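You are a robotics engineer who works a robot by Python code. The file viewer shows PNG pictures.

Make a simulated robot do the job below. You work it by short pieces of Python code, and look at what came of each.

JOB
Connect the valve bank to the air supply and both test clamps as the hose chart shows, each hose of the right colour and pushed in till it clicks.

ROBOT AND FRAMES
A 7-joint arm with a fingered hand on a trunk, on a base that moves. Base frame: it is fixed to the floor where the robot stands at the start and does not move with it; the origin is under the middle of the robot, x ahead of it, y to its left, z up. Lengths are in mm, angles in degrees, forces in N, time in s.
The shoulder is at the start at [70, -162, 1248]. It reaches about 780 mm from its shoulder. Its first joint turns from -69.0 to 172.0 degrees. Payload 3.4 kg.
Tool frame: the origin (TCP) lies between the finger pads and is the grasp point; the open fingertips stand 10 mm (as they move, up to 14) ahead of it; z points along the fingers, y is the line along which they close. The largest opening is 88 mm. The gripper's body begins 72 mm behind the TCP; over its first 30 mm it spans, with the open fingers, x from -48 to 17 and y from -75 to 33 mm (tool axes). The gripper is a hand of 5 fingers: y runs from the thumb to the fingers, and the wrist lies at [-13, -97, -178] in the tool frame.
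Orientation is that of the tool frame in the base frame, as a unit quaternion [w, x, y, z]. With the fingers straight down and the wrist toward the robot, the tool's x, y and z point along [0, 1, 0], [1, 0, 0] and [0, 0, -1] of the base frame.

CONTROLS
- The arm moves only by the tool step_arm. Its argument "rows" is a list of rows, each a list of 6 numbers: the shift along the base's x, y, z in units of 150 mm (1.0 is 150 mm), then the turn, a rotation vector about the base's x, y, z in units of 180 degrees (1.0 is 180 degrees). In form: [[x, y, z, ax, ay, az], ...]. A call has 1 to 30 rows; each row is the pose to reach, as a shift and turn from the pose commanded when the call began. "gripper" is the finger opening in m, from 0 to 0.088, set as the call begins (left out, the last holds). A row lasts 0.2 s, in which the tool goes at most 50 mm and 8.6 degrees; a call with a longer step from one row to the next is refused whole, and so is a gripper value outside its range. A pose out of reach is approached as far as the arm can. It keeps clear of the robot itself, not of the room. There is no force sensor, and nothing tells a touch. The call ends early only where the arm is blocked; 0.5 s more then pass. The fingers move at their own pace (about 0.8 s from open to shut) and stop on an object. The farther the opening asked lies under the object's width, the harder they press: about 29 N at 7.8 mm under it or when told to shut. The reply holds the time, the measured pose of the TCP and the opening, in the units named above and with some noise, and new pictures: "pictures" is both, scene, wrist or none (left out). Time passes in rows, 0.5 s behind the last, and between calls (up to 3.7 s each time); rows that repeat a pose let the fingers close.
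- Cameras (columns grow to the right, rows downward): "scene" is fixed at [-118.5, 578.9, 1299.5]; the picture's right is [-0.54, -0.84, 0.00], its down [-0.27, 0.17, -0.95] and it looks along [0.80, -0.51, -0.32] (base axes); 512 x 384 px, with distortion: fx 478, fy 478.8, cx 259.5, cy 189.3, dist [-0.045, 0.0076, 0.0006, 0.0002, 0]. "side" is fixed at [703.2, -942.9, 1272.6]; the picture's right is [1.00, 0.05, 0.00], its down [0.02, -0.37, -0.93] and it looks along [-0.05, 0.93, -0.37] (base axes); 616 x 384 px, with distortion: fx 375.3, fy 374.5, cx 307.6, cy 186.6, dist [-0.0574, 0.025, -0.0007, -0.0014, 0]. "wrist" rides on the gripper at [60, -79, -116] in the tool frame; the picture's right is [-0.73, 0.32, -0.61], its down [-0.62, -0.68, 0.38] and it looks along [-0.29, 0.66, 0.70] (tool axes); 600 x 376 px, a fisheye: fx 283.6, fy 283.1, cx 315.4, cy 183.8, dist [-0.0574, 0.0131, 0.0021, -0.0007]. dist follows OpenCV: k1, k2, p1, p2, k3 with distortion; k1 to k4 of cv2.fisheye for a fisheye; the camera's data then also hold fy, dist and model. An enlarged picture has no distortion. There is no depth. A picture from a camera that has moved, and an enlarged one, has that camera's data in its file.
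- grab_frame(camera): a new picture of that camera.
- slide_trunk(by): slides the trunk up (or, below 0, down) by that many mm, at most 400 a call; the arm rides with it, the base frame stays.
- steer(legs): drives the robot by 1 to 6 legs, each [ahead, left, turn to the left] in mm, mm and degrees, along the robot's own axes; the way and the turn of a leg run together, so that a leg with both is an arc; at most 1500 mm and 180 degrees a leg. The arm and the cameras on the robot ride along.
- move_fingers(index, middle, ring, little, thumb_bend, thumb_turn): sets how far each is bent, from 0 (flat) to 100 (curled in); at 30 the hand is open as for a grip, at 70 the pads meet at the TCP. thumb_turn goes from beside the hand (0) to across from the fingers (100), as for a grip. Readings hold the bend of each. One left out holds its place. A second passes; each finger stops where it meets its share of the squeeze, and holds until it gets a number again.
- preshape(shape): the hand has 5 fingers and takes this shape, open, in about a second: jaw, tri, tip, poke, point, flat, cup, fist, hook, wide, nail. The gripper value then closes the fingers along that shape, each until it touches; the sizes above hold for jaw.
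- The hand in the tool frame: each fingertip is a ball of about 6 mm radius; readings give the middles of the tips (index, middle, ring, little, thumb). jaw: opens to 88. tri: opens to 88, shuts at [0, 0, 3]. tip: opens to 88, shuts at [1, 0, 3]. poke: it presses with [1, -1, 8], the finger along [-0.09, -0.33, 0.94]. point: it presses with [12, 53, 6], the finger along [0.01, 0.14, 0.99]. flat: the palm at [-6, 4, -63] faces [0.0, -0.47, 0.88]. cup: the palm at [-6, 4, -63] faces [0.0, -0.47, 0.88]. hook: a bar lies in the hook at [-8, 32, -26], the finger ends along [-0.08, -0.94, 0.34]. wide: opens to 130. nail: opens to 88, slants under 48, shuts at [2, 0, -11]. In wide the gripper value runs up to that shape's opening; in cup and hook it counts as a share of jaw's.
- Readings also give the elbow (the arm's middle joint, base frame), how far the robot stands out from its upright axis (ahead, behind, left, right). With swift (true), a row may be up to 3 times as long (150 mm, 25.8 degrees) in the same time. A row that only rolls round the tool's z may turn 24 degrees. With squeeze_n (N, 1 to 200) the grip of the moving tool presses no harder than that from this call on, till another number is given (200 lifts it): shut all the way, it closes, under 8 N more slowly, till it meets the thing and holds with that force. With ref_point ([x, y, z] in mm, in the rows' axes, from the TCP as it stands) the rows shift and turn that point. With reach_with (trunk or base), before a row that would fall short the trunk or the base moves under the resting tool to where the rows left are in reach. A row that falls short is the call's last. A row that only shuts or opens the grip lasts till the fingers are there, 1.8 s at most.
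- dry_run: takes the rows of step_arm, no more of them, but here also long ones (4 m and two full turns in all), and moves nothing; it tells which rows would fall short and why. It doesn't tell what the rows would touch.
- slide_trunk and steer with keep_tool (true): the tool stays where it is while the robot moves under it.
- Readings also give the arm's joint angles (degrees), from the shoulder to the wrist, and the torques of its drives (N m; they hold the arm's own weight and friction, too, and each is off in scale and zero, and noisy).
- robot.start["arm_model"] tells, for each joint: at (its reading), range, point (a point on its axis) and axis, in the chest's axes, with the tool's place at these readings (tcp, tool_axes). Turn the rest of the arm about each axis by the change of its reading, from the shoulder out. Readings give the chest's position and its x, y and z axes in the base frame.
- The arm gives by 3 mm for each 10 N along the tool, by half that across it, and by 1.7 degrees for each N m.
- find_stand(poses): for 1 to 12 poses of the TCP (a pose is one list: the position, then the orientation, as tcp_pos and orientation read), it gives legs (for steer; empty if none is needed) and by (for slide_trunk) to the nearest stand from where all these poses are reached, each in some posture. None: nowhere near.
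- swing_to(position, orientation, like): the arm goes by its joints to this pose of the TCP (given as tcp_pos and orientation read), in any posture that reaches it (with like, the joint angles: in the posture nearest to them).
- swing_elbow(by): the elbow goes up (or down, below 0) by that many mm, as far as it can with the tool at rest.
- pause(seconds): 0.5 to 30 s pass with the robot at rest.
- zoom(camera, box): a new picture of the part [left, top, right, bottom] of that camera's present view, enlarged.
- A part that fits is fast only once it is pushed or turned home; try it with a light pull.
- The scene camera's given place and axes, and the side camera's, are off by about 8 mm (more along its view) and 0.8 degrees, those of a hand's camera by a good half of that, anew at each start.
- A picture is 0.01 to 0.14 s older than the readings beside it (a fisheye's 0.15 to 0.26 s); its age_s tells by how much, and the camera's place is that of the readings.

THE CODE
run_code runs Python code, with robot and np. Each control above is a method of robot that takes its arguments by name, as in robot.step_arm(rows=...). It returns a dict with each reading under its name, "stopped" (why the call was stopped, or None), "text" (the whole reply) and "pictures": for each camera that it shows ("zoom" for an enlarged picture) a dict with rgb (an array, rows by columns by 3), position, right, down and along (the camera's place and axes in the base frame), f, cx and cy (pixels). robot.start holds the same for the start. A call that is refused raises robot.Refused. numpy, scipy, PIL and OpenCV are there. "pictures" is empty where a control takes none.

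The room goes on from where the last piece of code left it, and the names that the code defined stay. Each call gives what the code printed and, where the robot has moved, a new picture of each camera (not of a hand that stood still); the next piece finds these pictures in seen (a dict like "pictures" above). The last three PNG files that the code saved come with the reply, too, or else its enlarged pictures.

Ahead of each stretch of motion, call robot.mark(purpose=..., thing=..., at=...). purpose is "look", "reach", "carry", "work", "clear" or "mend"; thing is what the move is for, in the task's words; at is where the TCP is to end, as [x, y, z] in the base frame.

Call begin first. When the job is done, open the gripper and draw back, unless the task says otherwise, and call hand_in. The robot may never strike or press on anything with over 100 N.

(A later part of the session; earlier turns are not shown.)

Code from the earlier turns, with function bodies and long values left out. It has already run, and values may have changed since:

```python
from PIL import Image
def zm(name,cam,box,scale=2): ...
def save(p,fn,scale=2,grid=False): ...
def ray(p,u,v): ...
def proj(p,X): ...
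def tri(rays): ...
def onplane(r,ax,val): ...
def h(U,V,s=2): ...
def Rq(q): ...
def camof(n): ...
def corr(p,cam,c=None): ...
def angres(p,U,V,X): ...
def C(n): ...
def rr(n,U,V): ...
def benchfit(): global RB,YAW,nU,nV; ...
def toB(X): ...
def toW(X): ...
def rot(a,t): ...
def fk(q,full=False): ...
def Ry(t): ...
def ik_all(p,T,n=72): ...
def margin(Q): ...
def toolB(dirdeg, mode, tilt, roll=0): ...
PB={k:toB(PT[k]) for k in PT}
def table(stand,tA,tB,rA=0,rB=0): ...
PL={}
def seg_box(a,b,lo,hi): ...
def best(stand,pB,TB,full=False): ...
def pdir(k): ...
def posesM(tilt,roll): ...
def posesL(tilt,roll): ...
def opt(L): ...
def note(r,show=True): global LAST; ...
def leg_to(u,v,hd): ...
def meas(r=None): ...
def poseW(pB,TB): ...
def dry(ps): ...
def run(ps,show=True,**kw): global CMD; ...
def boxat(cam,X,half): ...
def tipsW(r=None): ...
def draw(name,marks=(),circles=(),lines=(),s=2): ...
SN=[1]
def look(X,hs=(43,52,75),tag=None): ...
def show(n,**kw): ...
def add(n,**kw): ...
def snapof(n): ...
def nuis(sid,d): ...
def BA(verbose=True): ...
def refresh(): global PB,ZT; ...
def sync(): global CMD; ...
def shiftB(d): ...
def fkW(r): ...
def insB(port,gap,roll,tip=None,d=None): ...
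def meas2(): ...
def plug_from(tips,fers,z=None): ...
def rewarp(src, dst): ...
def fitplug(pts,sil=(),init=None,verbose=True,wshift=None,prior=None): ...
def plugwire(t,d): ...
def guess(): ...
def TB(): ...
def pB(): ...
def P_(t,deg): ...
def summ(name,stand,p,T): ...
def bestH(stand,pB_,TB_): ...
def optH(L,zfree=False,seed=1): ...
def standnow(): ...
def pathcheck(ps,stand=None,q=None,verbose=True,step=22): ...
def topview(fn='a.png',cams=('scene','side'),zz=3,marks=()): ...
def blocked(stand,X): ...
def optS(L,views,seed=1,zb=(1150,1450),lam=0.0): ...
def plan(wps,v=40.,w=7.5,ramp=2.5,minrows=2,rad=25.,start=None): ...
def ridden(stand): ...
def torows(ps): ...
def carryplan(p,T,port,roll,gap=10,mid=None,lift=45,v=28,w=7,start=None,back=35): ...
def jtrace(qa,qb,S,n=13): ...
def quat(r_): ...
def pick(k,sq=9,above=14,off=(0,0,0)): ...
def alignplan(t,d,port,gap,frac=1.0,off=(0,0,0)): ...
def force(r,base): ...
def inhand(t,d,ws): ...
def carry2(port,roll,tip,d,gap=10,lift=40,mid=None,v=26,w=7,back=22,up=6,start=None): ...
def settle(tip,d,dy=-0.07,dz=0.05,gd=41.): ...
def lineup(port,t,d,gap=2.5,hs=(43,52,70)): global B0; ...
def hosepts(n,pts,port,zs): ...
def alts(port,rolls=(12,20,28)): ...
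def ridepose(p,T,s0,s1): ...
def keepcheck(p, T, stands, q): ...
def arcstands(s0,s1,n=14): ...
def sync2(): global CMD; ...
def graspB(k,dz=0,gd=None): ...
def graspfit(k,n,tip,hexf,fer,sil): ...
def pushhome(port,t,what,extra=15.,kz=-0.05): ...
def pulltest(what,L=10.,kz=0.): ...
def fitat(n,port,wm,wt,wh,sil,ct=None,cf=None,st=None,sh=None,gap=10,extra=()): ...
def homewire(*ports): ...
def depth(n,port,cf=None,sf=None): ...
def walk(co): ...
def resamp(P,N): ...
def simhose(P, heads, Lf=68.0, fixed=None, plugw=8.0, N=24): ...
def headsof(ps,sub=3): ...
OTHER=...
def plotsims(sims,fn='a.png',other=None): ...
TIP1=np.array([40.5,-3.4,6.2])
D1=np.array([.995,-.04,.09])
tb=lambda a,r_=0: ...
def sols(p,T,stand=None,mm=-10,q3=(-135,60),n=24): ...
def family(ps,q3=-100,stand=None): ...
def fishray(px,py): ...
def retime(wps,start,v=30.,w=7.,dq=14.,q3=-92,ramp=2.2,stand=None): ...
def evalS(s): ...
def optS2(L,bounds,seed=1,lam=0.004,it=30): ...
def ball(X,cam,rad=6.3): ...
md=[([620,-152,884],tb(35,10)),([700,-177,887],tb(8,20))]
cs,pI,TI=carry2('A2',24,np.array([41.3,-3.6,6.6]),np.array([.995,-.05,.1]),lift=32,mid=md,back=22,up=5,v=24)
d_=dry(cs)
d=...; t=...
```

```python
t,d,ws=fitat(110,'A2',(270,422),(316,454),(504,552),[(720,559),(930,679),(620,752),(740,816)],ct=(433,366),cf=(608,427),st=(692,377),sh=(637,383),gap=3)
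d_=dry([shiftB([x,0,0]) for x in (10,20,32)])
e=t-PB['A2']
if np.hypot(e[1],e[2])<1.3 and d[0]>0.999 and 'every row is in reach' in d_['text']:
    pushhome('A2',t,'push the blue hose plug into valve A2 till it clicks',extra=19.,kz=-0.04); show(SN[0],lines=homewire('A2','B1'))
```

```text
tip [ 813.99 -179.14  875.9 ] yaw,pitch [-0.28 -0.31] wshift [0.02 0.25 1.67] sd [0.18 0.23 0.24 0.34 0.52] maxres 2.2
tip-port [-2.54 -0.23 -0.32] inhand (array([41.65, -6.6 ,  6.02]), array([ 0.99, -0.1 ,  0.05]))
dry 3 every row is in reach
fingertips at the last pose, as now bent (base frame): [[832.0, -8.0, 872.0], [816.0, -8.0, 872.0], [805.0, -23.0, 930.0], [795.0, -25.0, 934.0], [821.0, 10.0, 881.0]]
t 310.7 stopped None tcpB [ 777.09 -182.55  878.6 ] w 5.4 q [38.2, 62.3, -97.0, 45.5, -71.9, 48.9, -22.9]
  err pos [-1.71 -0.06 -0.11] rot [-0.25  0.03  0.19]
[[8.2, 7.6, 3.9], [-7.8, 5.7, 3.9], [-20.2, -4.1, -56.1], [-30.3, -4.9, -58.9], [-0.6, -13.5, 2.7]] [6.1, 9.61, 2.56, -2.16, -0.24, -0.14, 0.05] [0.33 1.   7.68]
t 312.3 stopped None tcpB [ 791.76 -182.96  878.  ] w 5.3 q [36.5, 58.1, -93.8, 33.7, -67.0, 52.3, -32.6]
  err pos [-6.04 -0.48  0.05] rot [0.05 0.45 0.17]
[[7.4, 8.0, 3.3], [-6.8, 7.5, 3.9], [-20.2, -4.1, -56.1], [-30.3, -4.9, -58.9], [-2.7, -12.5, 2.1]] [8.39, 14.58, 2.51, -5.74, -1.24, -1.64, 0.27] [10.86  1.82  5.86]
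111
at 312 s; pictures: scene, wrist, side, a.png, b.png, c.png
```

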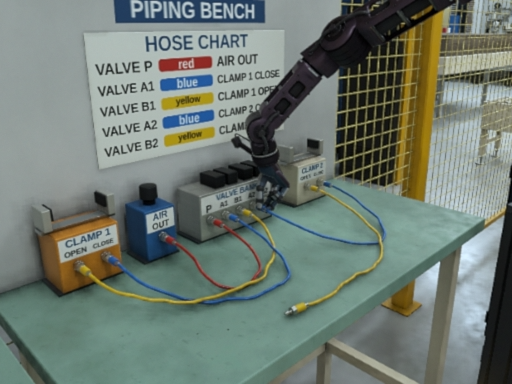

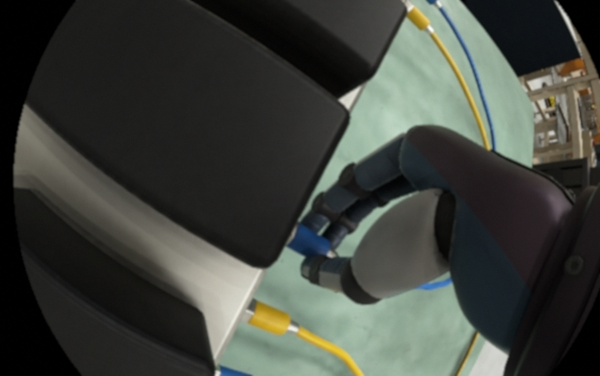

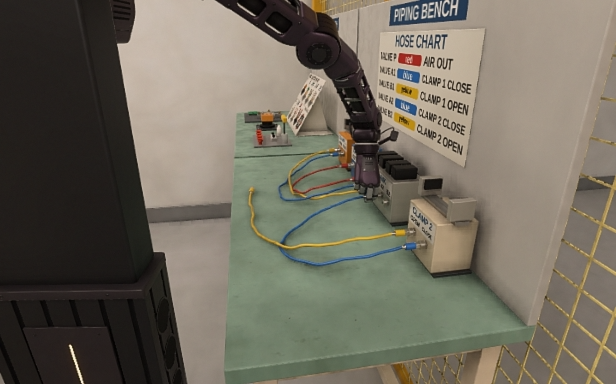

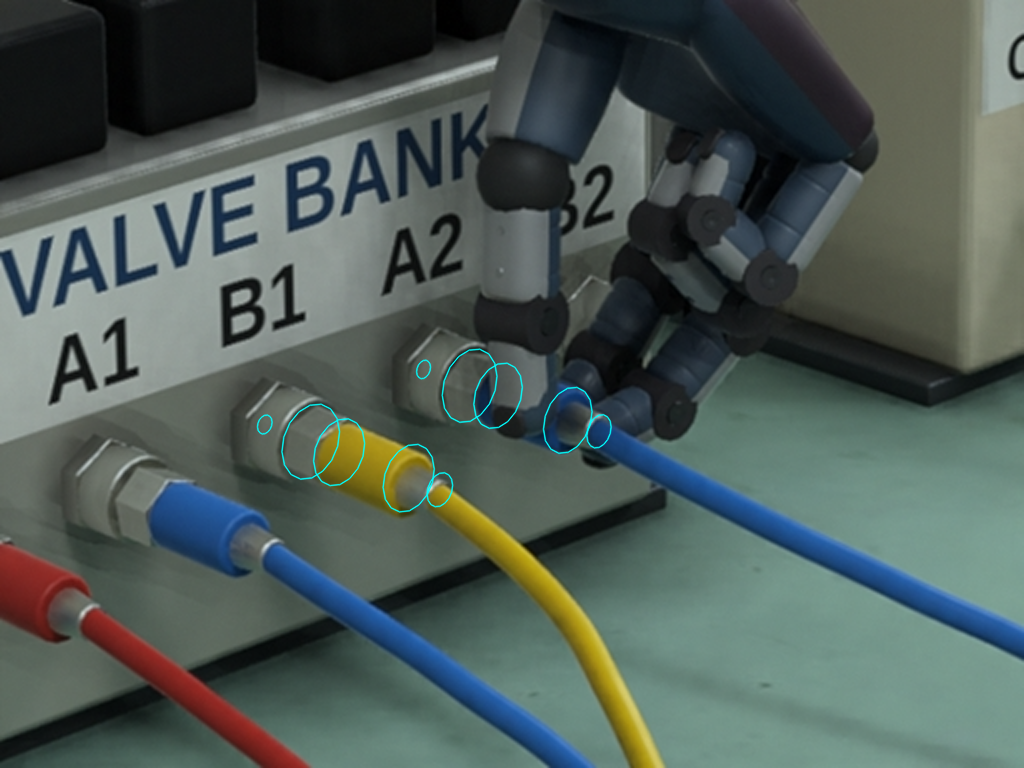

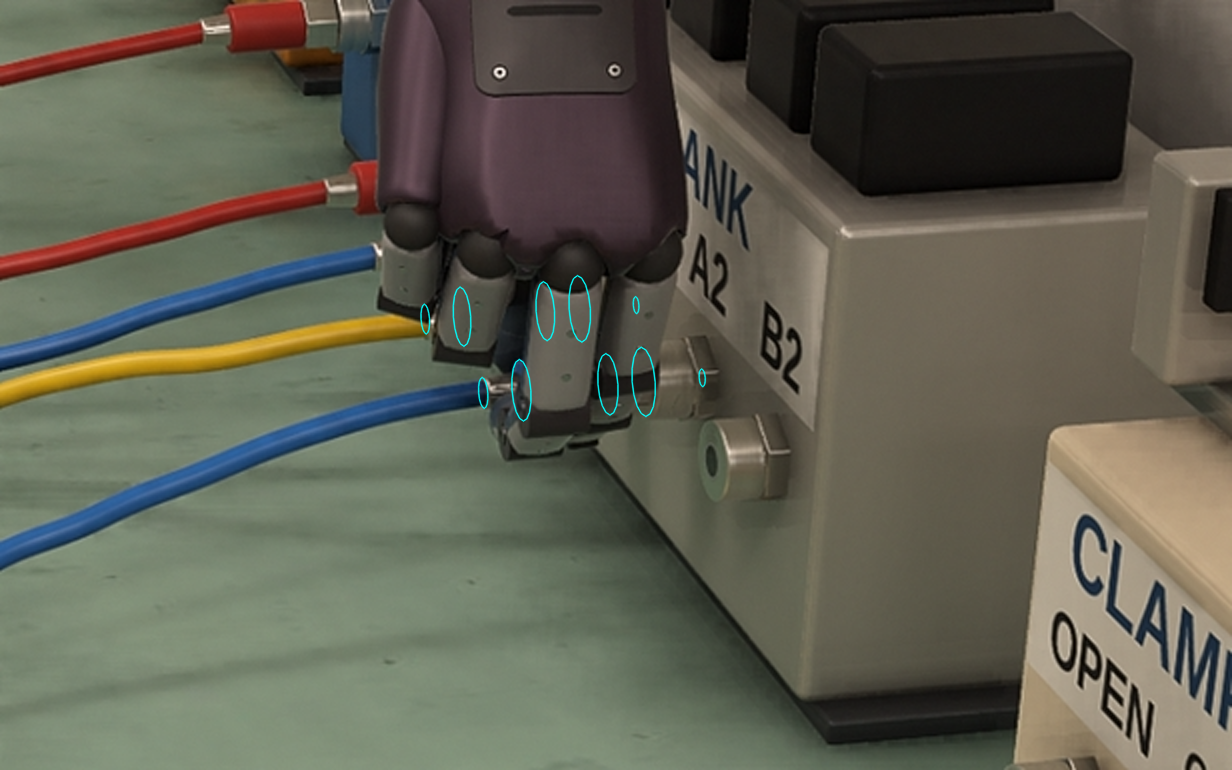

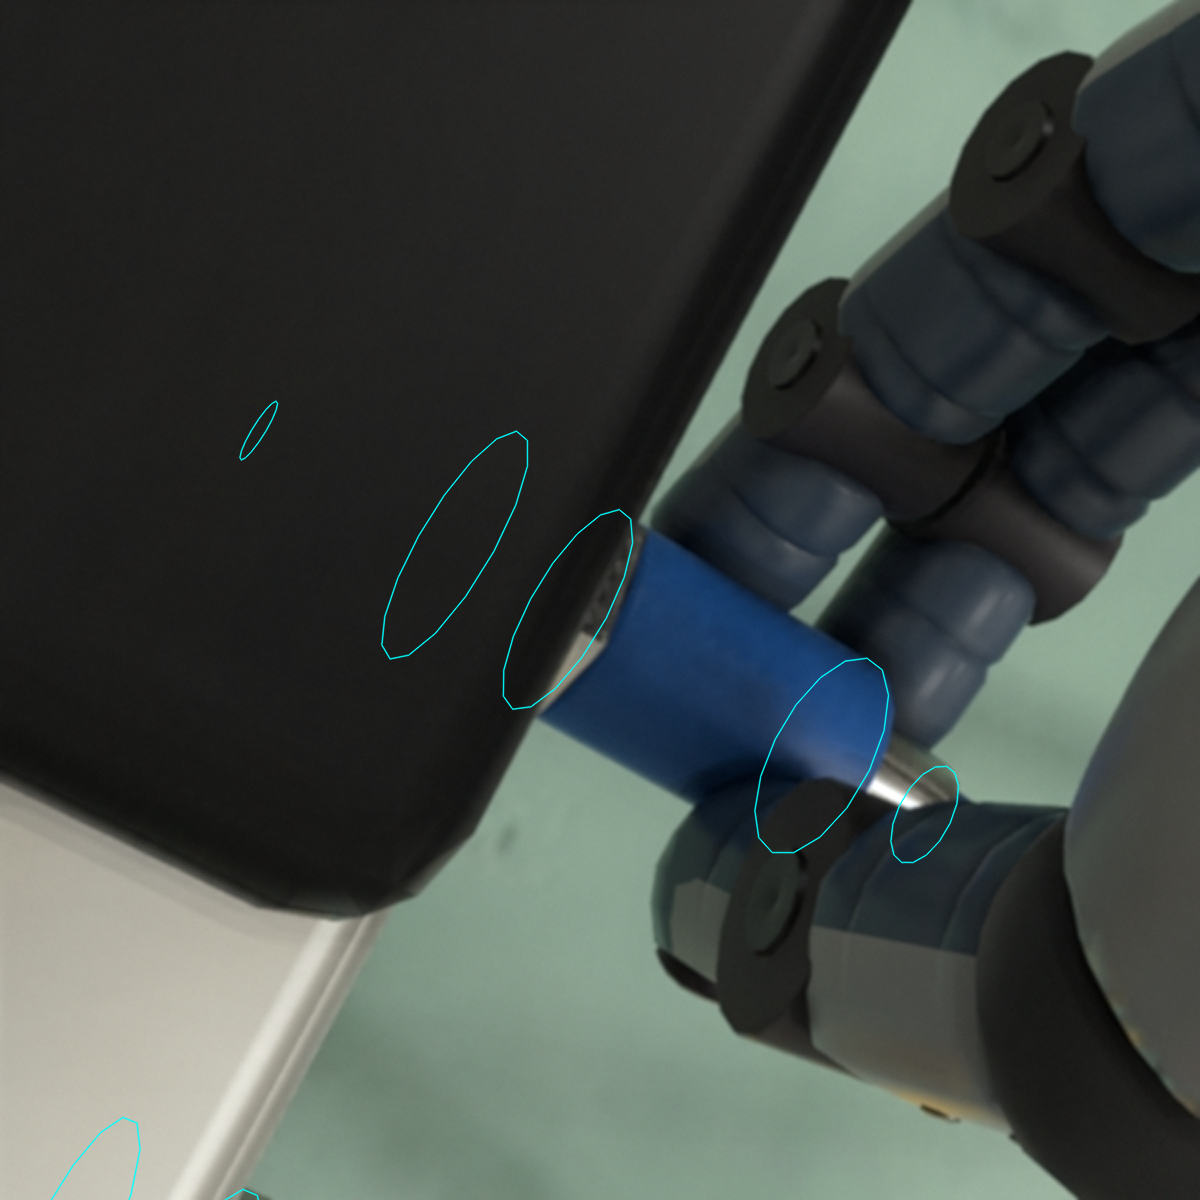

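```python
r=pulltest('the blue hose plug in valve A2',L=14.5)
n=look(meas()[0]+toW(np.array([18,0,0.])),hs=(43,52,70)); Image.fromarray(draw(f'c{n}',lines=homewire('A2','B1'))).save('c.png'); print(n)
n=look(toW(np.array([488,38,829.])),hs=(43,36,70)); print(n)
Image.fromarray(draw(f'c{n}',lines=plugwire(*PL['Y1L']))).save('a.png'); Image.fromarray(draw(f's{n}',lines=plugwire(*PL['Y1L']))).save('b.png')
```

```text
t 313.6 stopped None tcpB [ 785.62 -182.92  879.1 ] w 5.0 q [37.7, 61.6, -96.0, 42.8, -70.8, 49.3, -25.1]
  err pos [ 2.32 -0.43  1.15] rot [-0.05 -0.1   0.06]
[[8.0, 8.2, 4.0], [-7.9, 6.1, 4.2], [-20.2, -4.1, -56.1], [-30.3, -4.9, -58.9], [0.7, -13.2, 3.1]] [6.44, 6.6, 2.46, 0.93, 0.53, 0.64, -0.11] [-6.62  0.56  4.85]
112
113
at 314 s; pictures: scene, wrist, side, c.png, a.png, b.png
```

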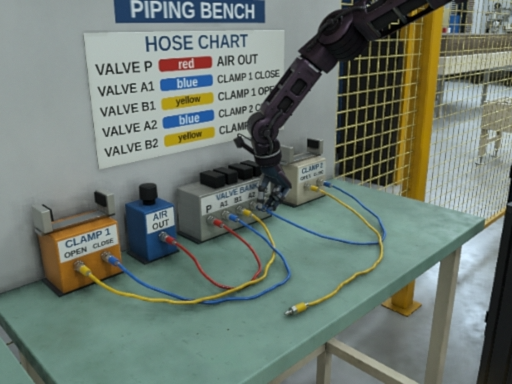

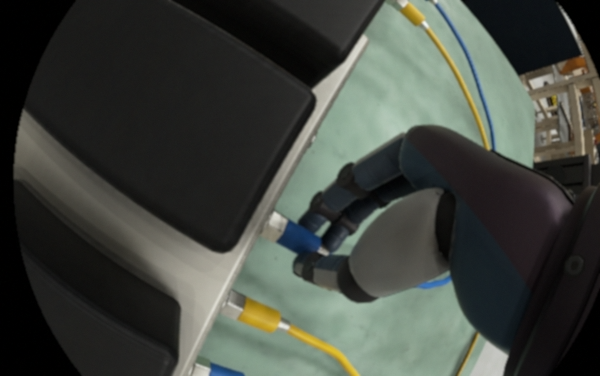

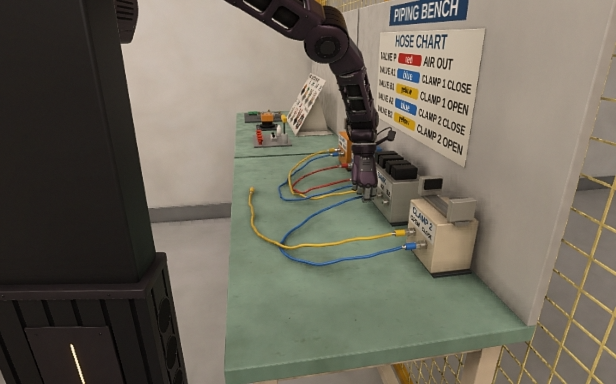

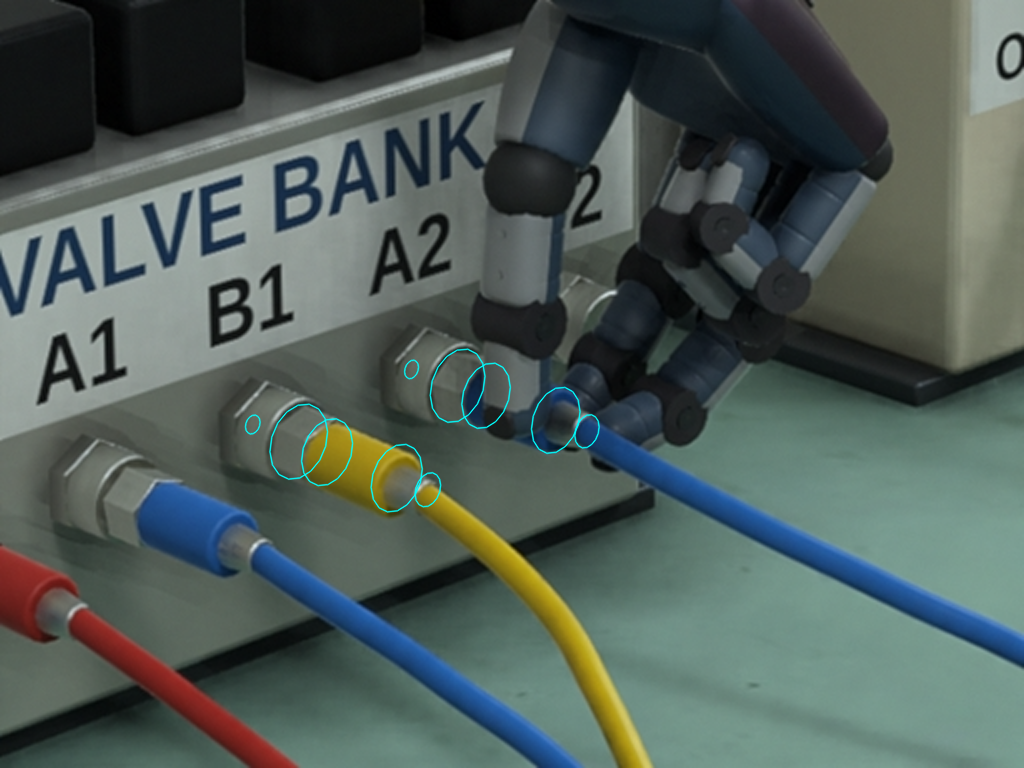

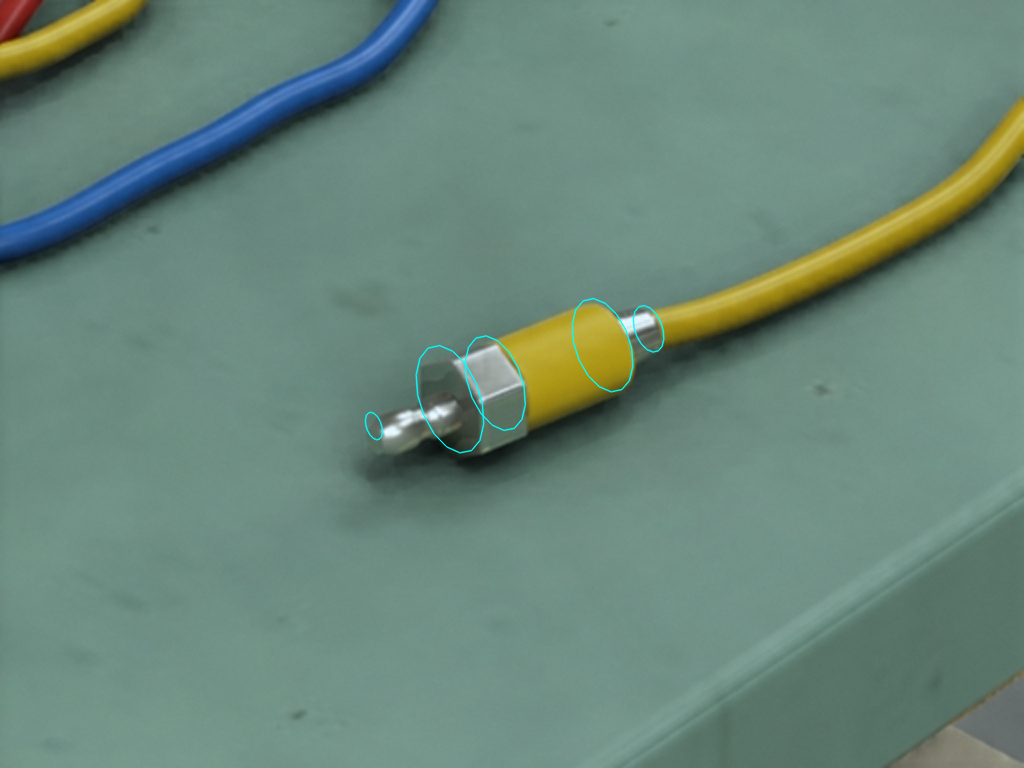

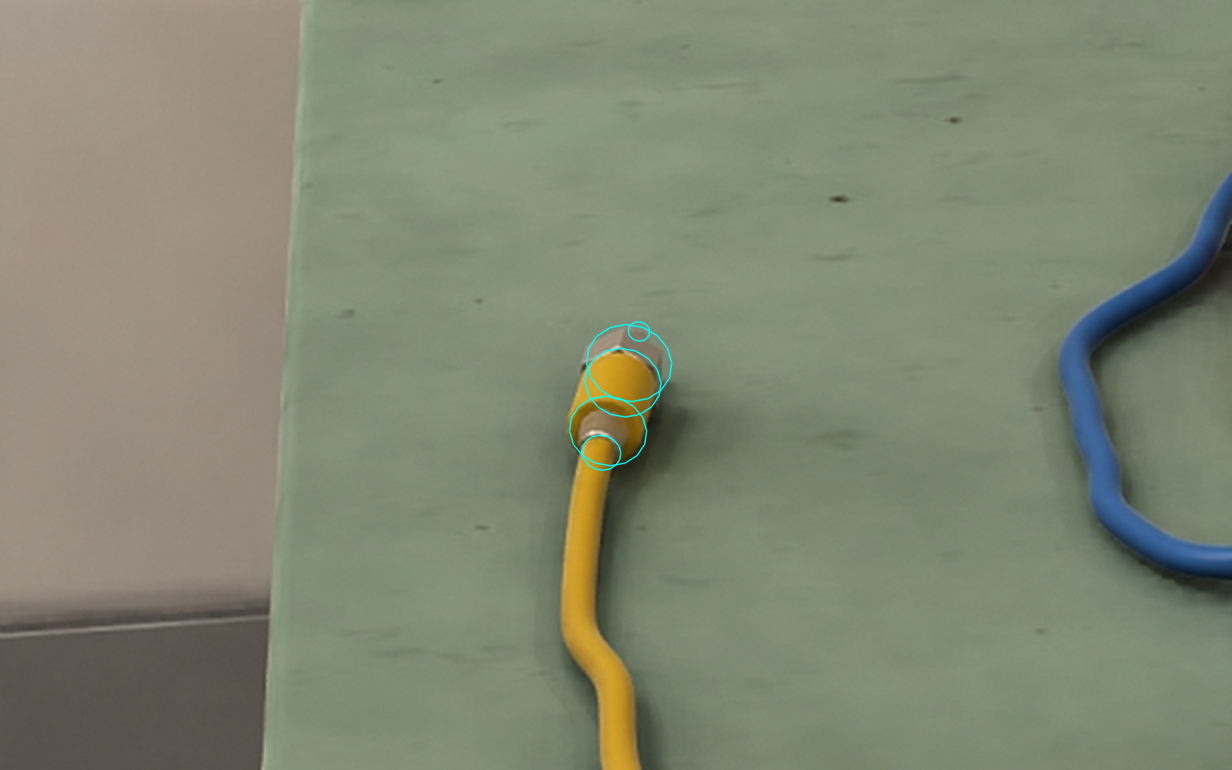

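```python
t,d,ws=fitplug([('c113',375,438,0),('c113',450,410,14),('c113',648,331,52),('s113',599,450,52),('s113',625,366,18)],
  sil=[('c113',545,321),('c113',580,408),('s113',575,398),('s113',654,405)],init=PL['Y1L'])
PL['Y1L']=(t,d); k='Y1L'
topview('b.png')
OTHER3={'Bb':OTHER['Bb'],'Y2':OTHER['Y2'],'Ba':[(778,-179),(690,-195),(600,-225),(540,-280),(535,-340),(570,-390),(680,-425),(778,-442)]}
Y1P=[(484,12),(478,-50),(481,-100),(484,-170),(500,-235),(540,-295),(600,-335),(690,-365),(778,-386)]
pg,Tg=graspB(k,gd=42.); Tg=tb(pdir(k),0)
cands={'direct':[([610,-95,915],tb(42,10)),([705,-195,912],tb(10,20))],
       'wall':[([570,-25,905],tb(55,6)),([670,-125,935],tb(25,14)),([725,-212,915],tb(4,22))]}
sims=[]
for nm,md in cands.items():
    cs,pI,TI=carry2('B2',24,TIP1,D1,lift=40,mid=md,back=20,up=10,v=26,start=(pg,Tg))
    for Lf in (100,135):
        o=simhose(Y1P+[],headsof(cs),Lf=Lf,fixed=True); sims.append((o,cs)); print(nm,len(cs),Lf,'front min',min(x[:,0].min() for x in o).round(),'final',o[-1][:,0].min().round())
plotsims(sims,other=OTHER3)
```

```text
tip [492.11  64.64 830.02] yaw,pitch [81.41  2.36] wshift [0. 0. 0.] sd [0.33 0.27 0.32 0.54 0.52] maxres 3.1
direct 22 100 front min 454.0 final 523.0
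direct 22 135 front min 463.0 final 525.0
wall 23 100 front min 466.0 final 523.0
wall 23 135 front min 470.0 final 525.0
at 314 s; pictures: b.png, a.png
```

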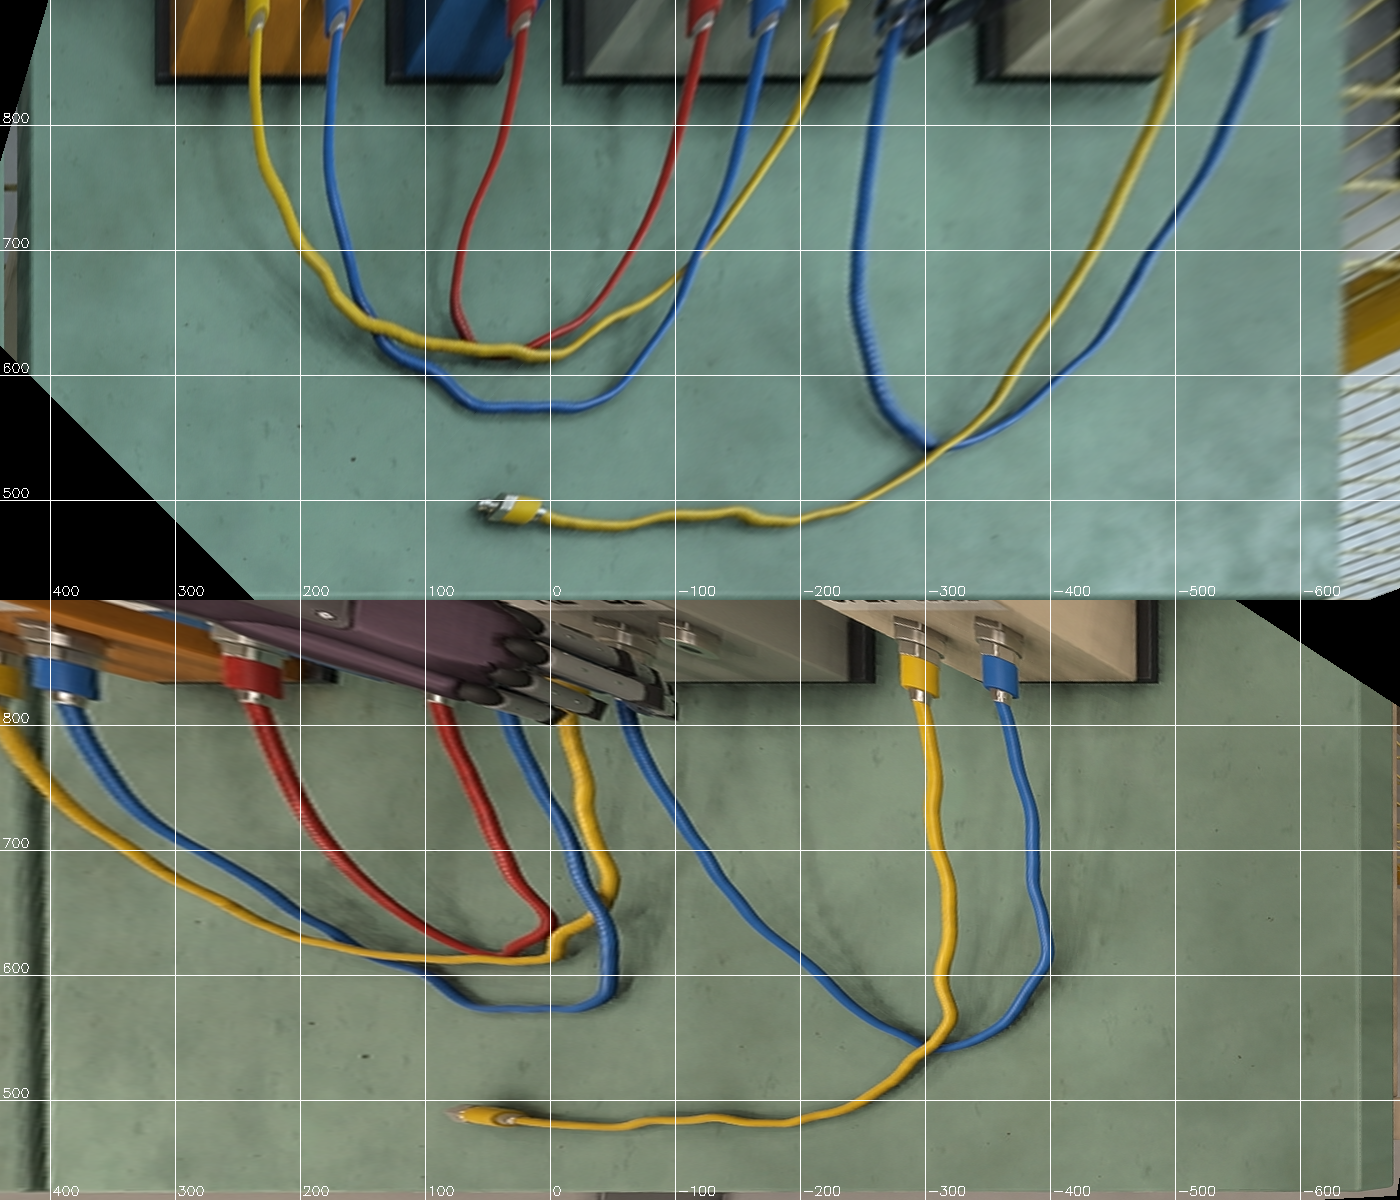

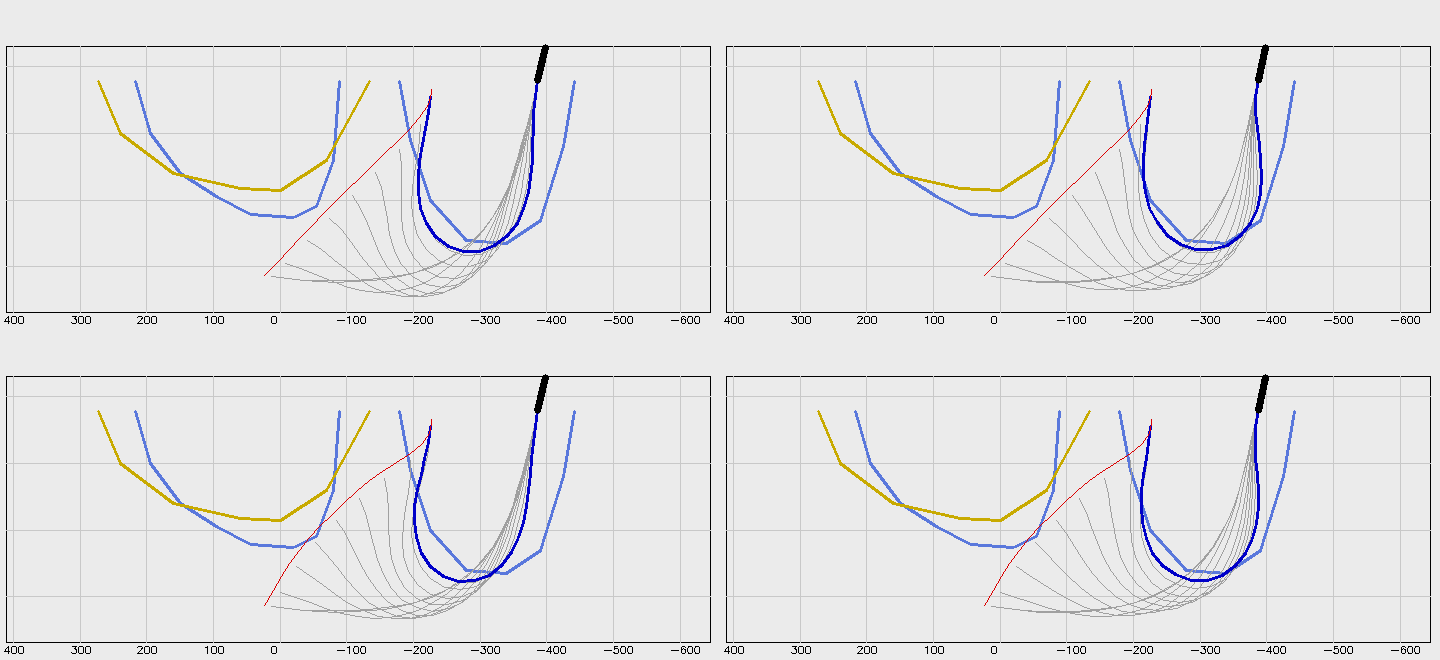

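```python
pc_,Tc_=pB(),TB()
pg,_=graspB(k,gd=42.); pg=pg+[0,0,-0.5]; Tg=tb(pdir(k),0); print(pg)
pre=[shiftB([2,0,0])]
ap=plan([poseW(pc_+[-8,-12,30],Tc_),poseW([625,-80,912],tb(42,14)),poseW(pg+[0,0,36],tb(pdir(k),4)),poseW(pg,Tg)],v=32,w=7,start=list(pre[-1]),ramp=2.5); ap+=ap[-1:]*2
md=cands['wall']
cs,pI,TI=carry2('B2',24,TIP1,D1,lift=40,mid=md,back=20,up=10,v=26,start=(pg,Tg))
al=pre+ap+cs; print(len(ap),len(cs)); d1=dry(pre+ap); d2=dry(al[1::2][:30]); val,out=pathcheck(al,verbose=1)
if 'every row is in reach' in d1['text'] and 'every row is in reach' in d2['text'] and val>7:
    robot.mark(purpose='clear',thing='blue hose plug in valve A2',at=[float(x) for x in pre[-1][0]])
    r=run(pre,gripper=0.028); print(r['fingertips'])
    robot.mark(purpose='reach',thing='free end of the yellow hose from clamp 2 OPEN',at=[float(x) for x in ap[-1][0]])
    r=run(ap); print(r['fingertips'])
    n=look(toW(PL[k][0]-25*PL[k][1])); show(n,lines=plugwire(*PL[k])); print(n)
```

```text
[486.83  23.   830.04]
19 23
dry 20 every row is in reach
fingertips at the last pose, as now bent (base frame): [[477.0, 137.0, 827.0], [476.0, 122.0, 825.0], [468.0, 101.0, 882.0], [468.0, 90.0, 885.0], [457.0, 129.0, 827.0]]
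dry 21 every row is in reach
fingertips at the last pose, as now bent (base frame): [[806.0, -59.0, 871.0], [789.0, -59.0, 871.0], [775.0, -76.0, 928.0], [765.0, -78.0, 932.0], [795.0, -41.0, 880.0]]
path margin 14.2
t 314.3 stopped None tcpB [ 784.29 -182.42  879.1 ] w 19.4 q [37.4, 61.3, -95.7, 42.2, -70.4, 49.5, -26.0]
  err pos [-1.    0.07  1.15] rot [-0.01  0.12  0.1 ]
[[8.5, 16.9, 3.3], [-7.0, 17.6, 2.6], [-21.3, -6.1, -48.6], [-29.5, -6.7, -54.4], [0.0, -17.2, 3.1]]
t 318.4 stopped None tcpB [487.6   23.52 829.8 ] w 28.2 q [51.3, 16.5, -118.8, 49.9, -131.0, 67.4, -18.5]
  err pos [ 0.77  0.52 -0.24] rot [-0.11  0.01  0.12]
[[8.0, 20.2, 3.8], [-7.9, 19.4, 2.0], [-21.4, -5.9, -46.3], [-30.3, -7.0, -52.5], [-0.3, -20.2, 2.9]]
114
at 318 s; pictures: scene, wrist, side, a.png, b.png, c.png
```

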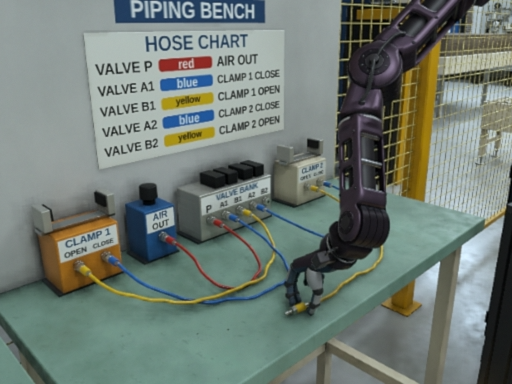

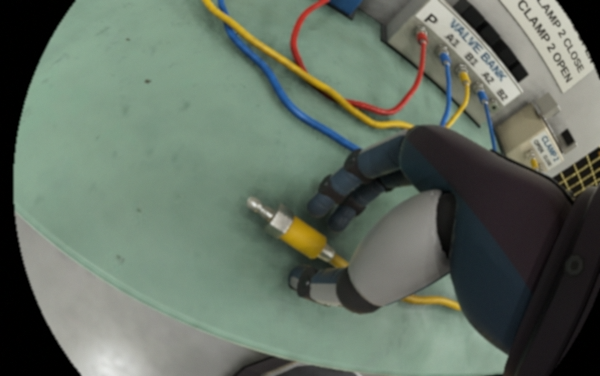

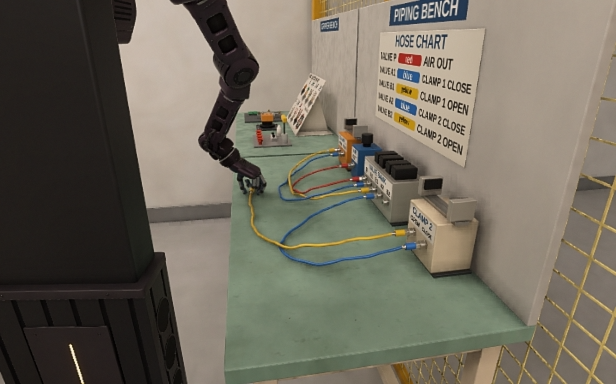

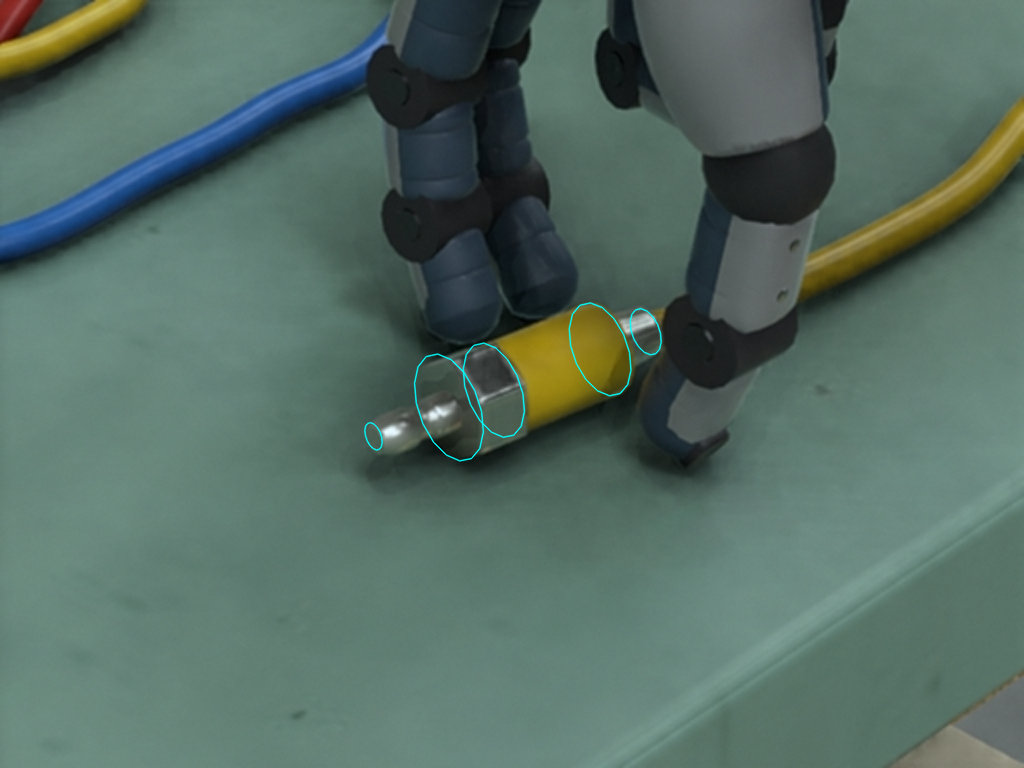

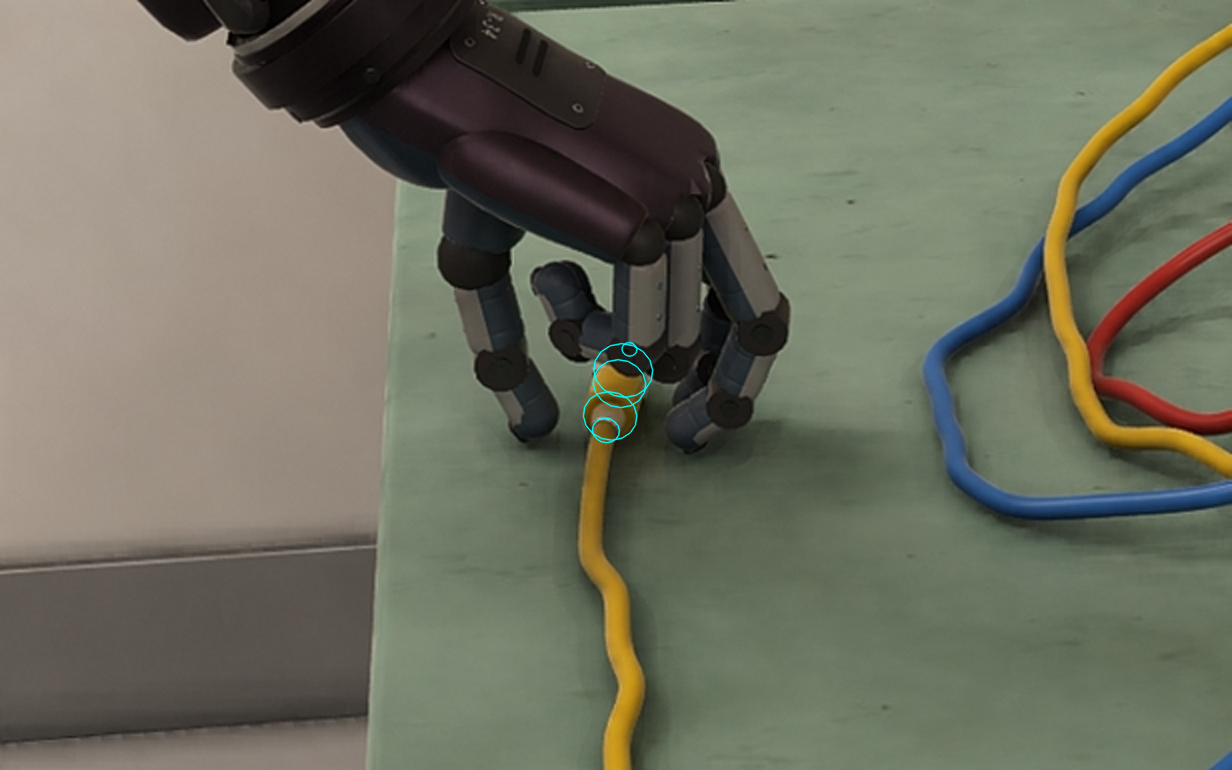

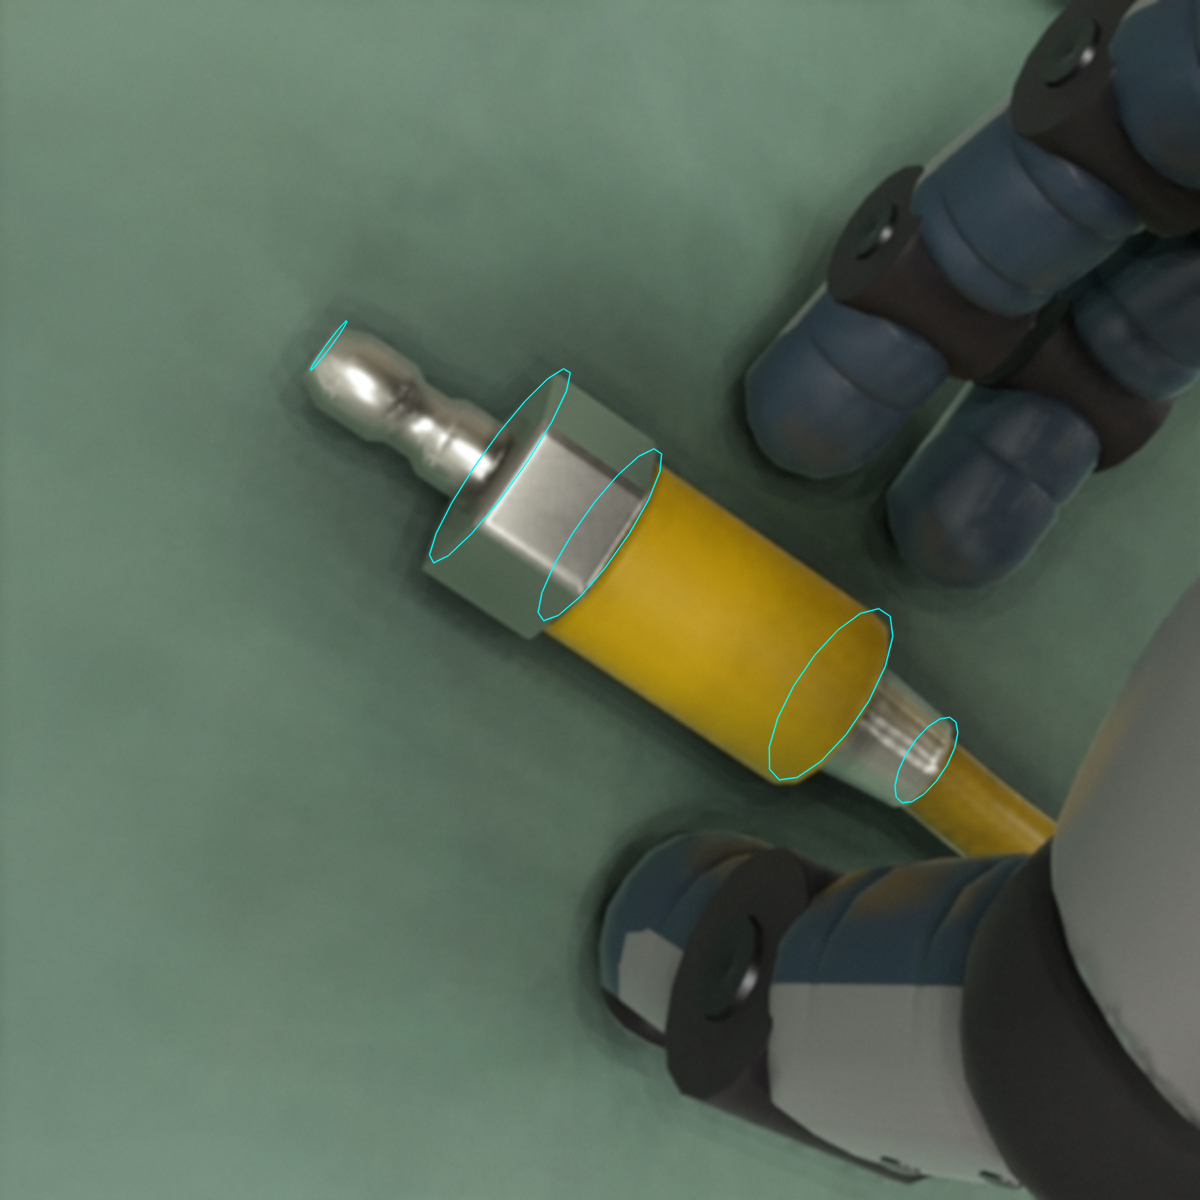

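```python
gd_,off_=graspfit('Y1L',114,(323,354),(492,472),(925,775),[(690,487),(855,601),(580,654),(750,770)])
if 39.8<gd_<42.8 and abs(off_[1]+1.5)<2:
    r=run([shiftB([0,0,0])],gripper=0.0,squeeze_n=9); print(r['fingertips'],r['bend'])
    n=look(toW(PL[k][0]-25*PL[k][1])); Image.fromarray(draw(f'w{n}')).save('c.png'); print(n)
```

```text
tip [492.15  64.65 829.96] yaw,pitch [81.27  2.22] wshift [ 0.82 -0.05 -0.08] sd [0.25 0.3  0.28 0.33 0.41] maxres 1.2
GD 41.3 axis at TCP [ 0.   -2.64  1.46] dir [1.   0.   0.08]
t 319.7 stopped None tcpB [487.86  23.77 830.  ] w 9.2 q [51.3, 16.6, -118.8, 50.0, -131.0, 67.4, -18.5]
  err pos [ 1.03  0.77 -0.04] rot [-0.11  0.01  0.12]
[[6.4, 8.7, 3.9], [-7.2, 6.5, 3.1], [-21.4, -5.9, -46.3], [-30.3, -7.0, -52.5], [-0.3, -15.8, 2.7]] [67.0, 70.0, 95.0, 96.0, 62.0, 100.0]
115
at 320 s; pictures: scene, wrist, side, c.png
```

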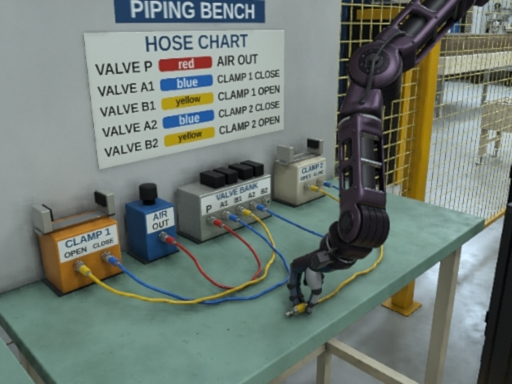

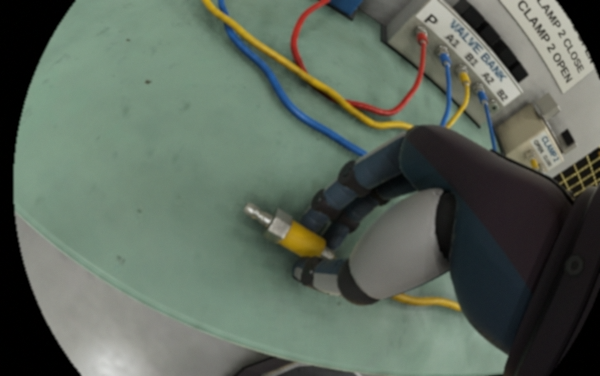

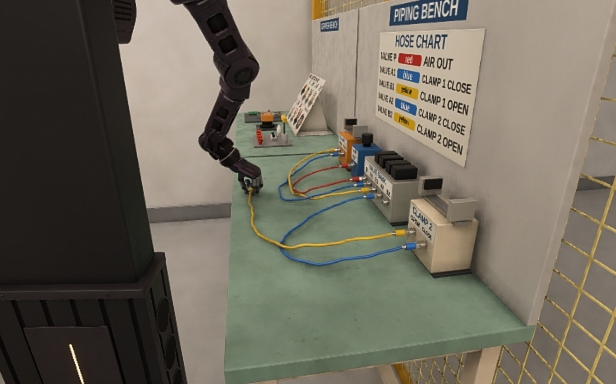

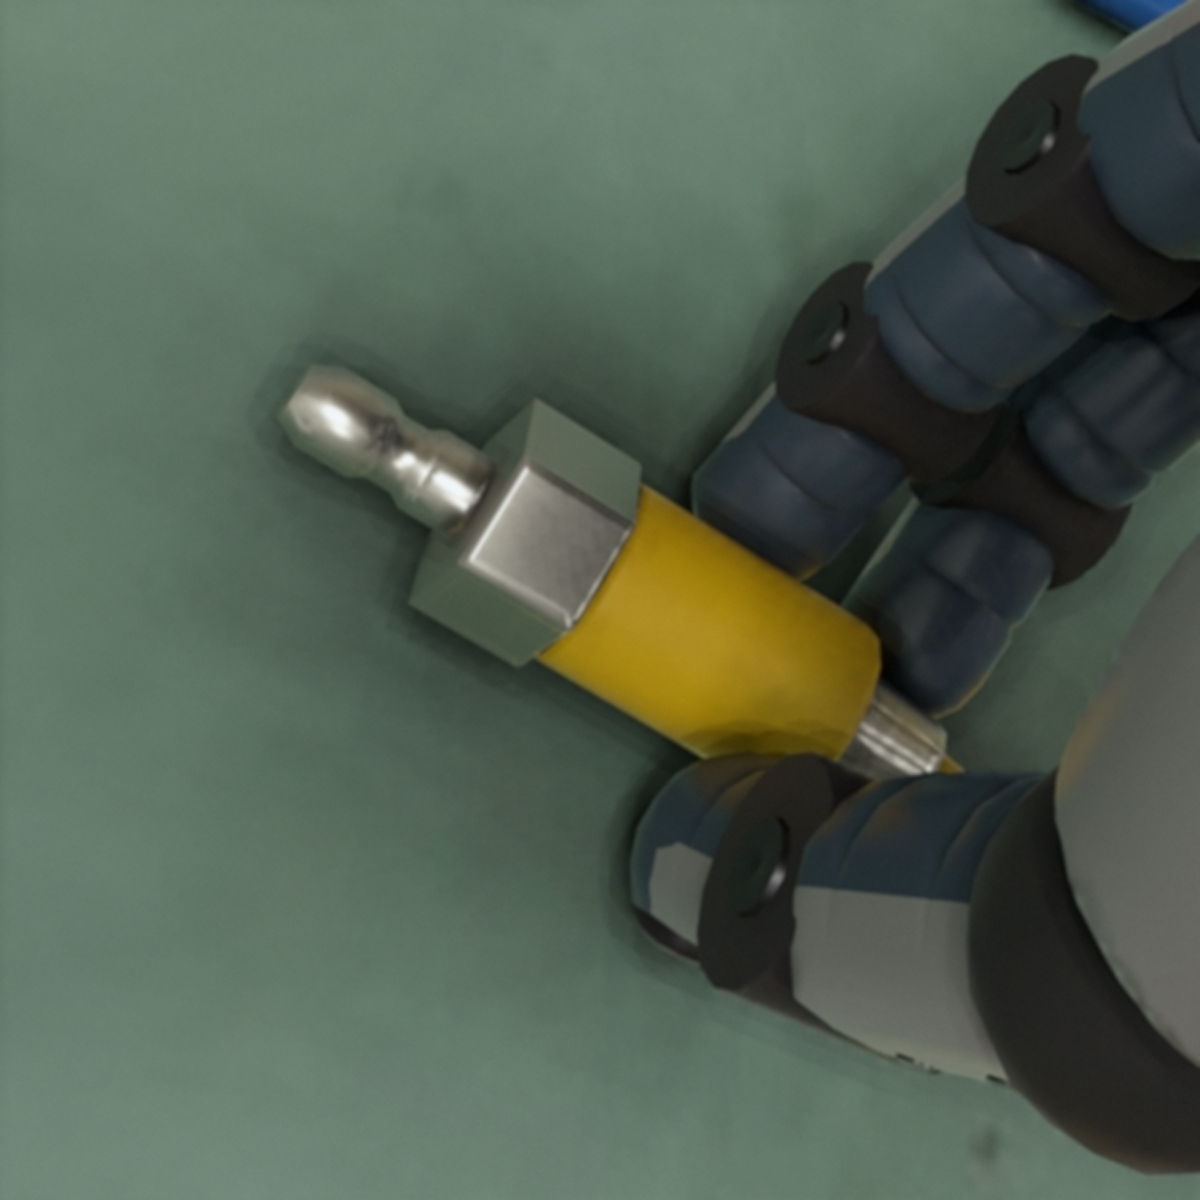

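```python
cs,pI,TI=carry2('B2',24,np.array([41.2,-5.2,5.6]),np.array([.993,-.09,.06]),lift=40,mid=md,back=20,up=10,v=26)
d_=dry(cs)
if 'every row is in reach' in d_['text']:
    robot.mark(purpose='carry',thing='yellow hose plug to valve B2',at=[float(x) for x in cs[-1][0]])
    r=run(cs); print(r['fingertips'],r['joint torques'])
    n=look(meas()[0]+toW(np.array([25,0,0.])),hs=(43,52,70)); show(n,marks=[toW(PB['B2'])]); print(n)
```

```text
dry 23 every row is in reach
fingertips at the last pose, as now bent (base frame): [[804.0, -60.0, 871.0], [789.0, -59.0, 873.0], [776.0, -70.0, 924.0], [767.0, -72.0, 928.0], [794.0, -39.0, 882.0]]
t 324.6 stopped None tcpB [ 763.47 -226.94  877.8 ] w 3.2 q [39.5, 69.5, -106.4, 60.3, -73.8, 39.1, -15.2]
  err pos [-1.25 -0.43 -0.71] rot [-0.06  0.24 -0.22]
[[6.6, 8.2, 4.5], [-8.8, 5.8, 3.7], [-20.6, -3.7, -55.2], [-30.8, -3.4, -60.1], [-0.5, -12.9, 3.6]] [5.61, 9.49, 2.1, -0.71, -0.15, 0.04, 0.06]
116
at 325 s; pictures: scene, wrist, side, a.png, b.png, c.png
```

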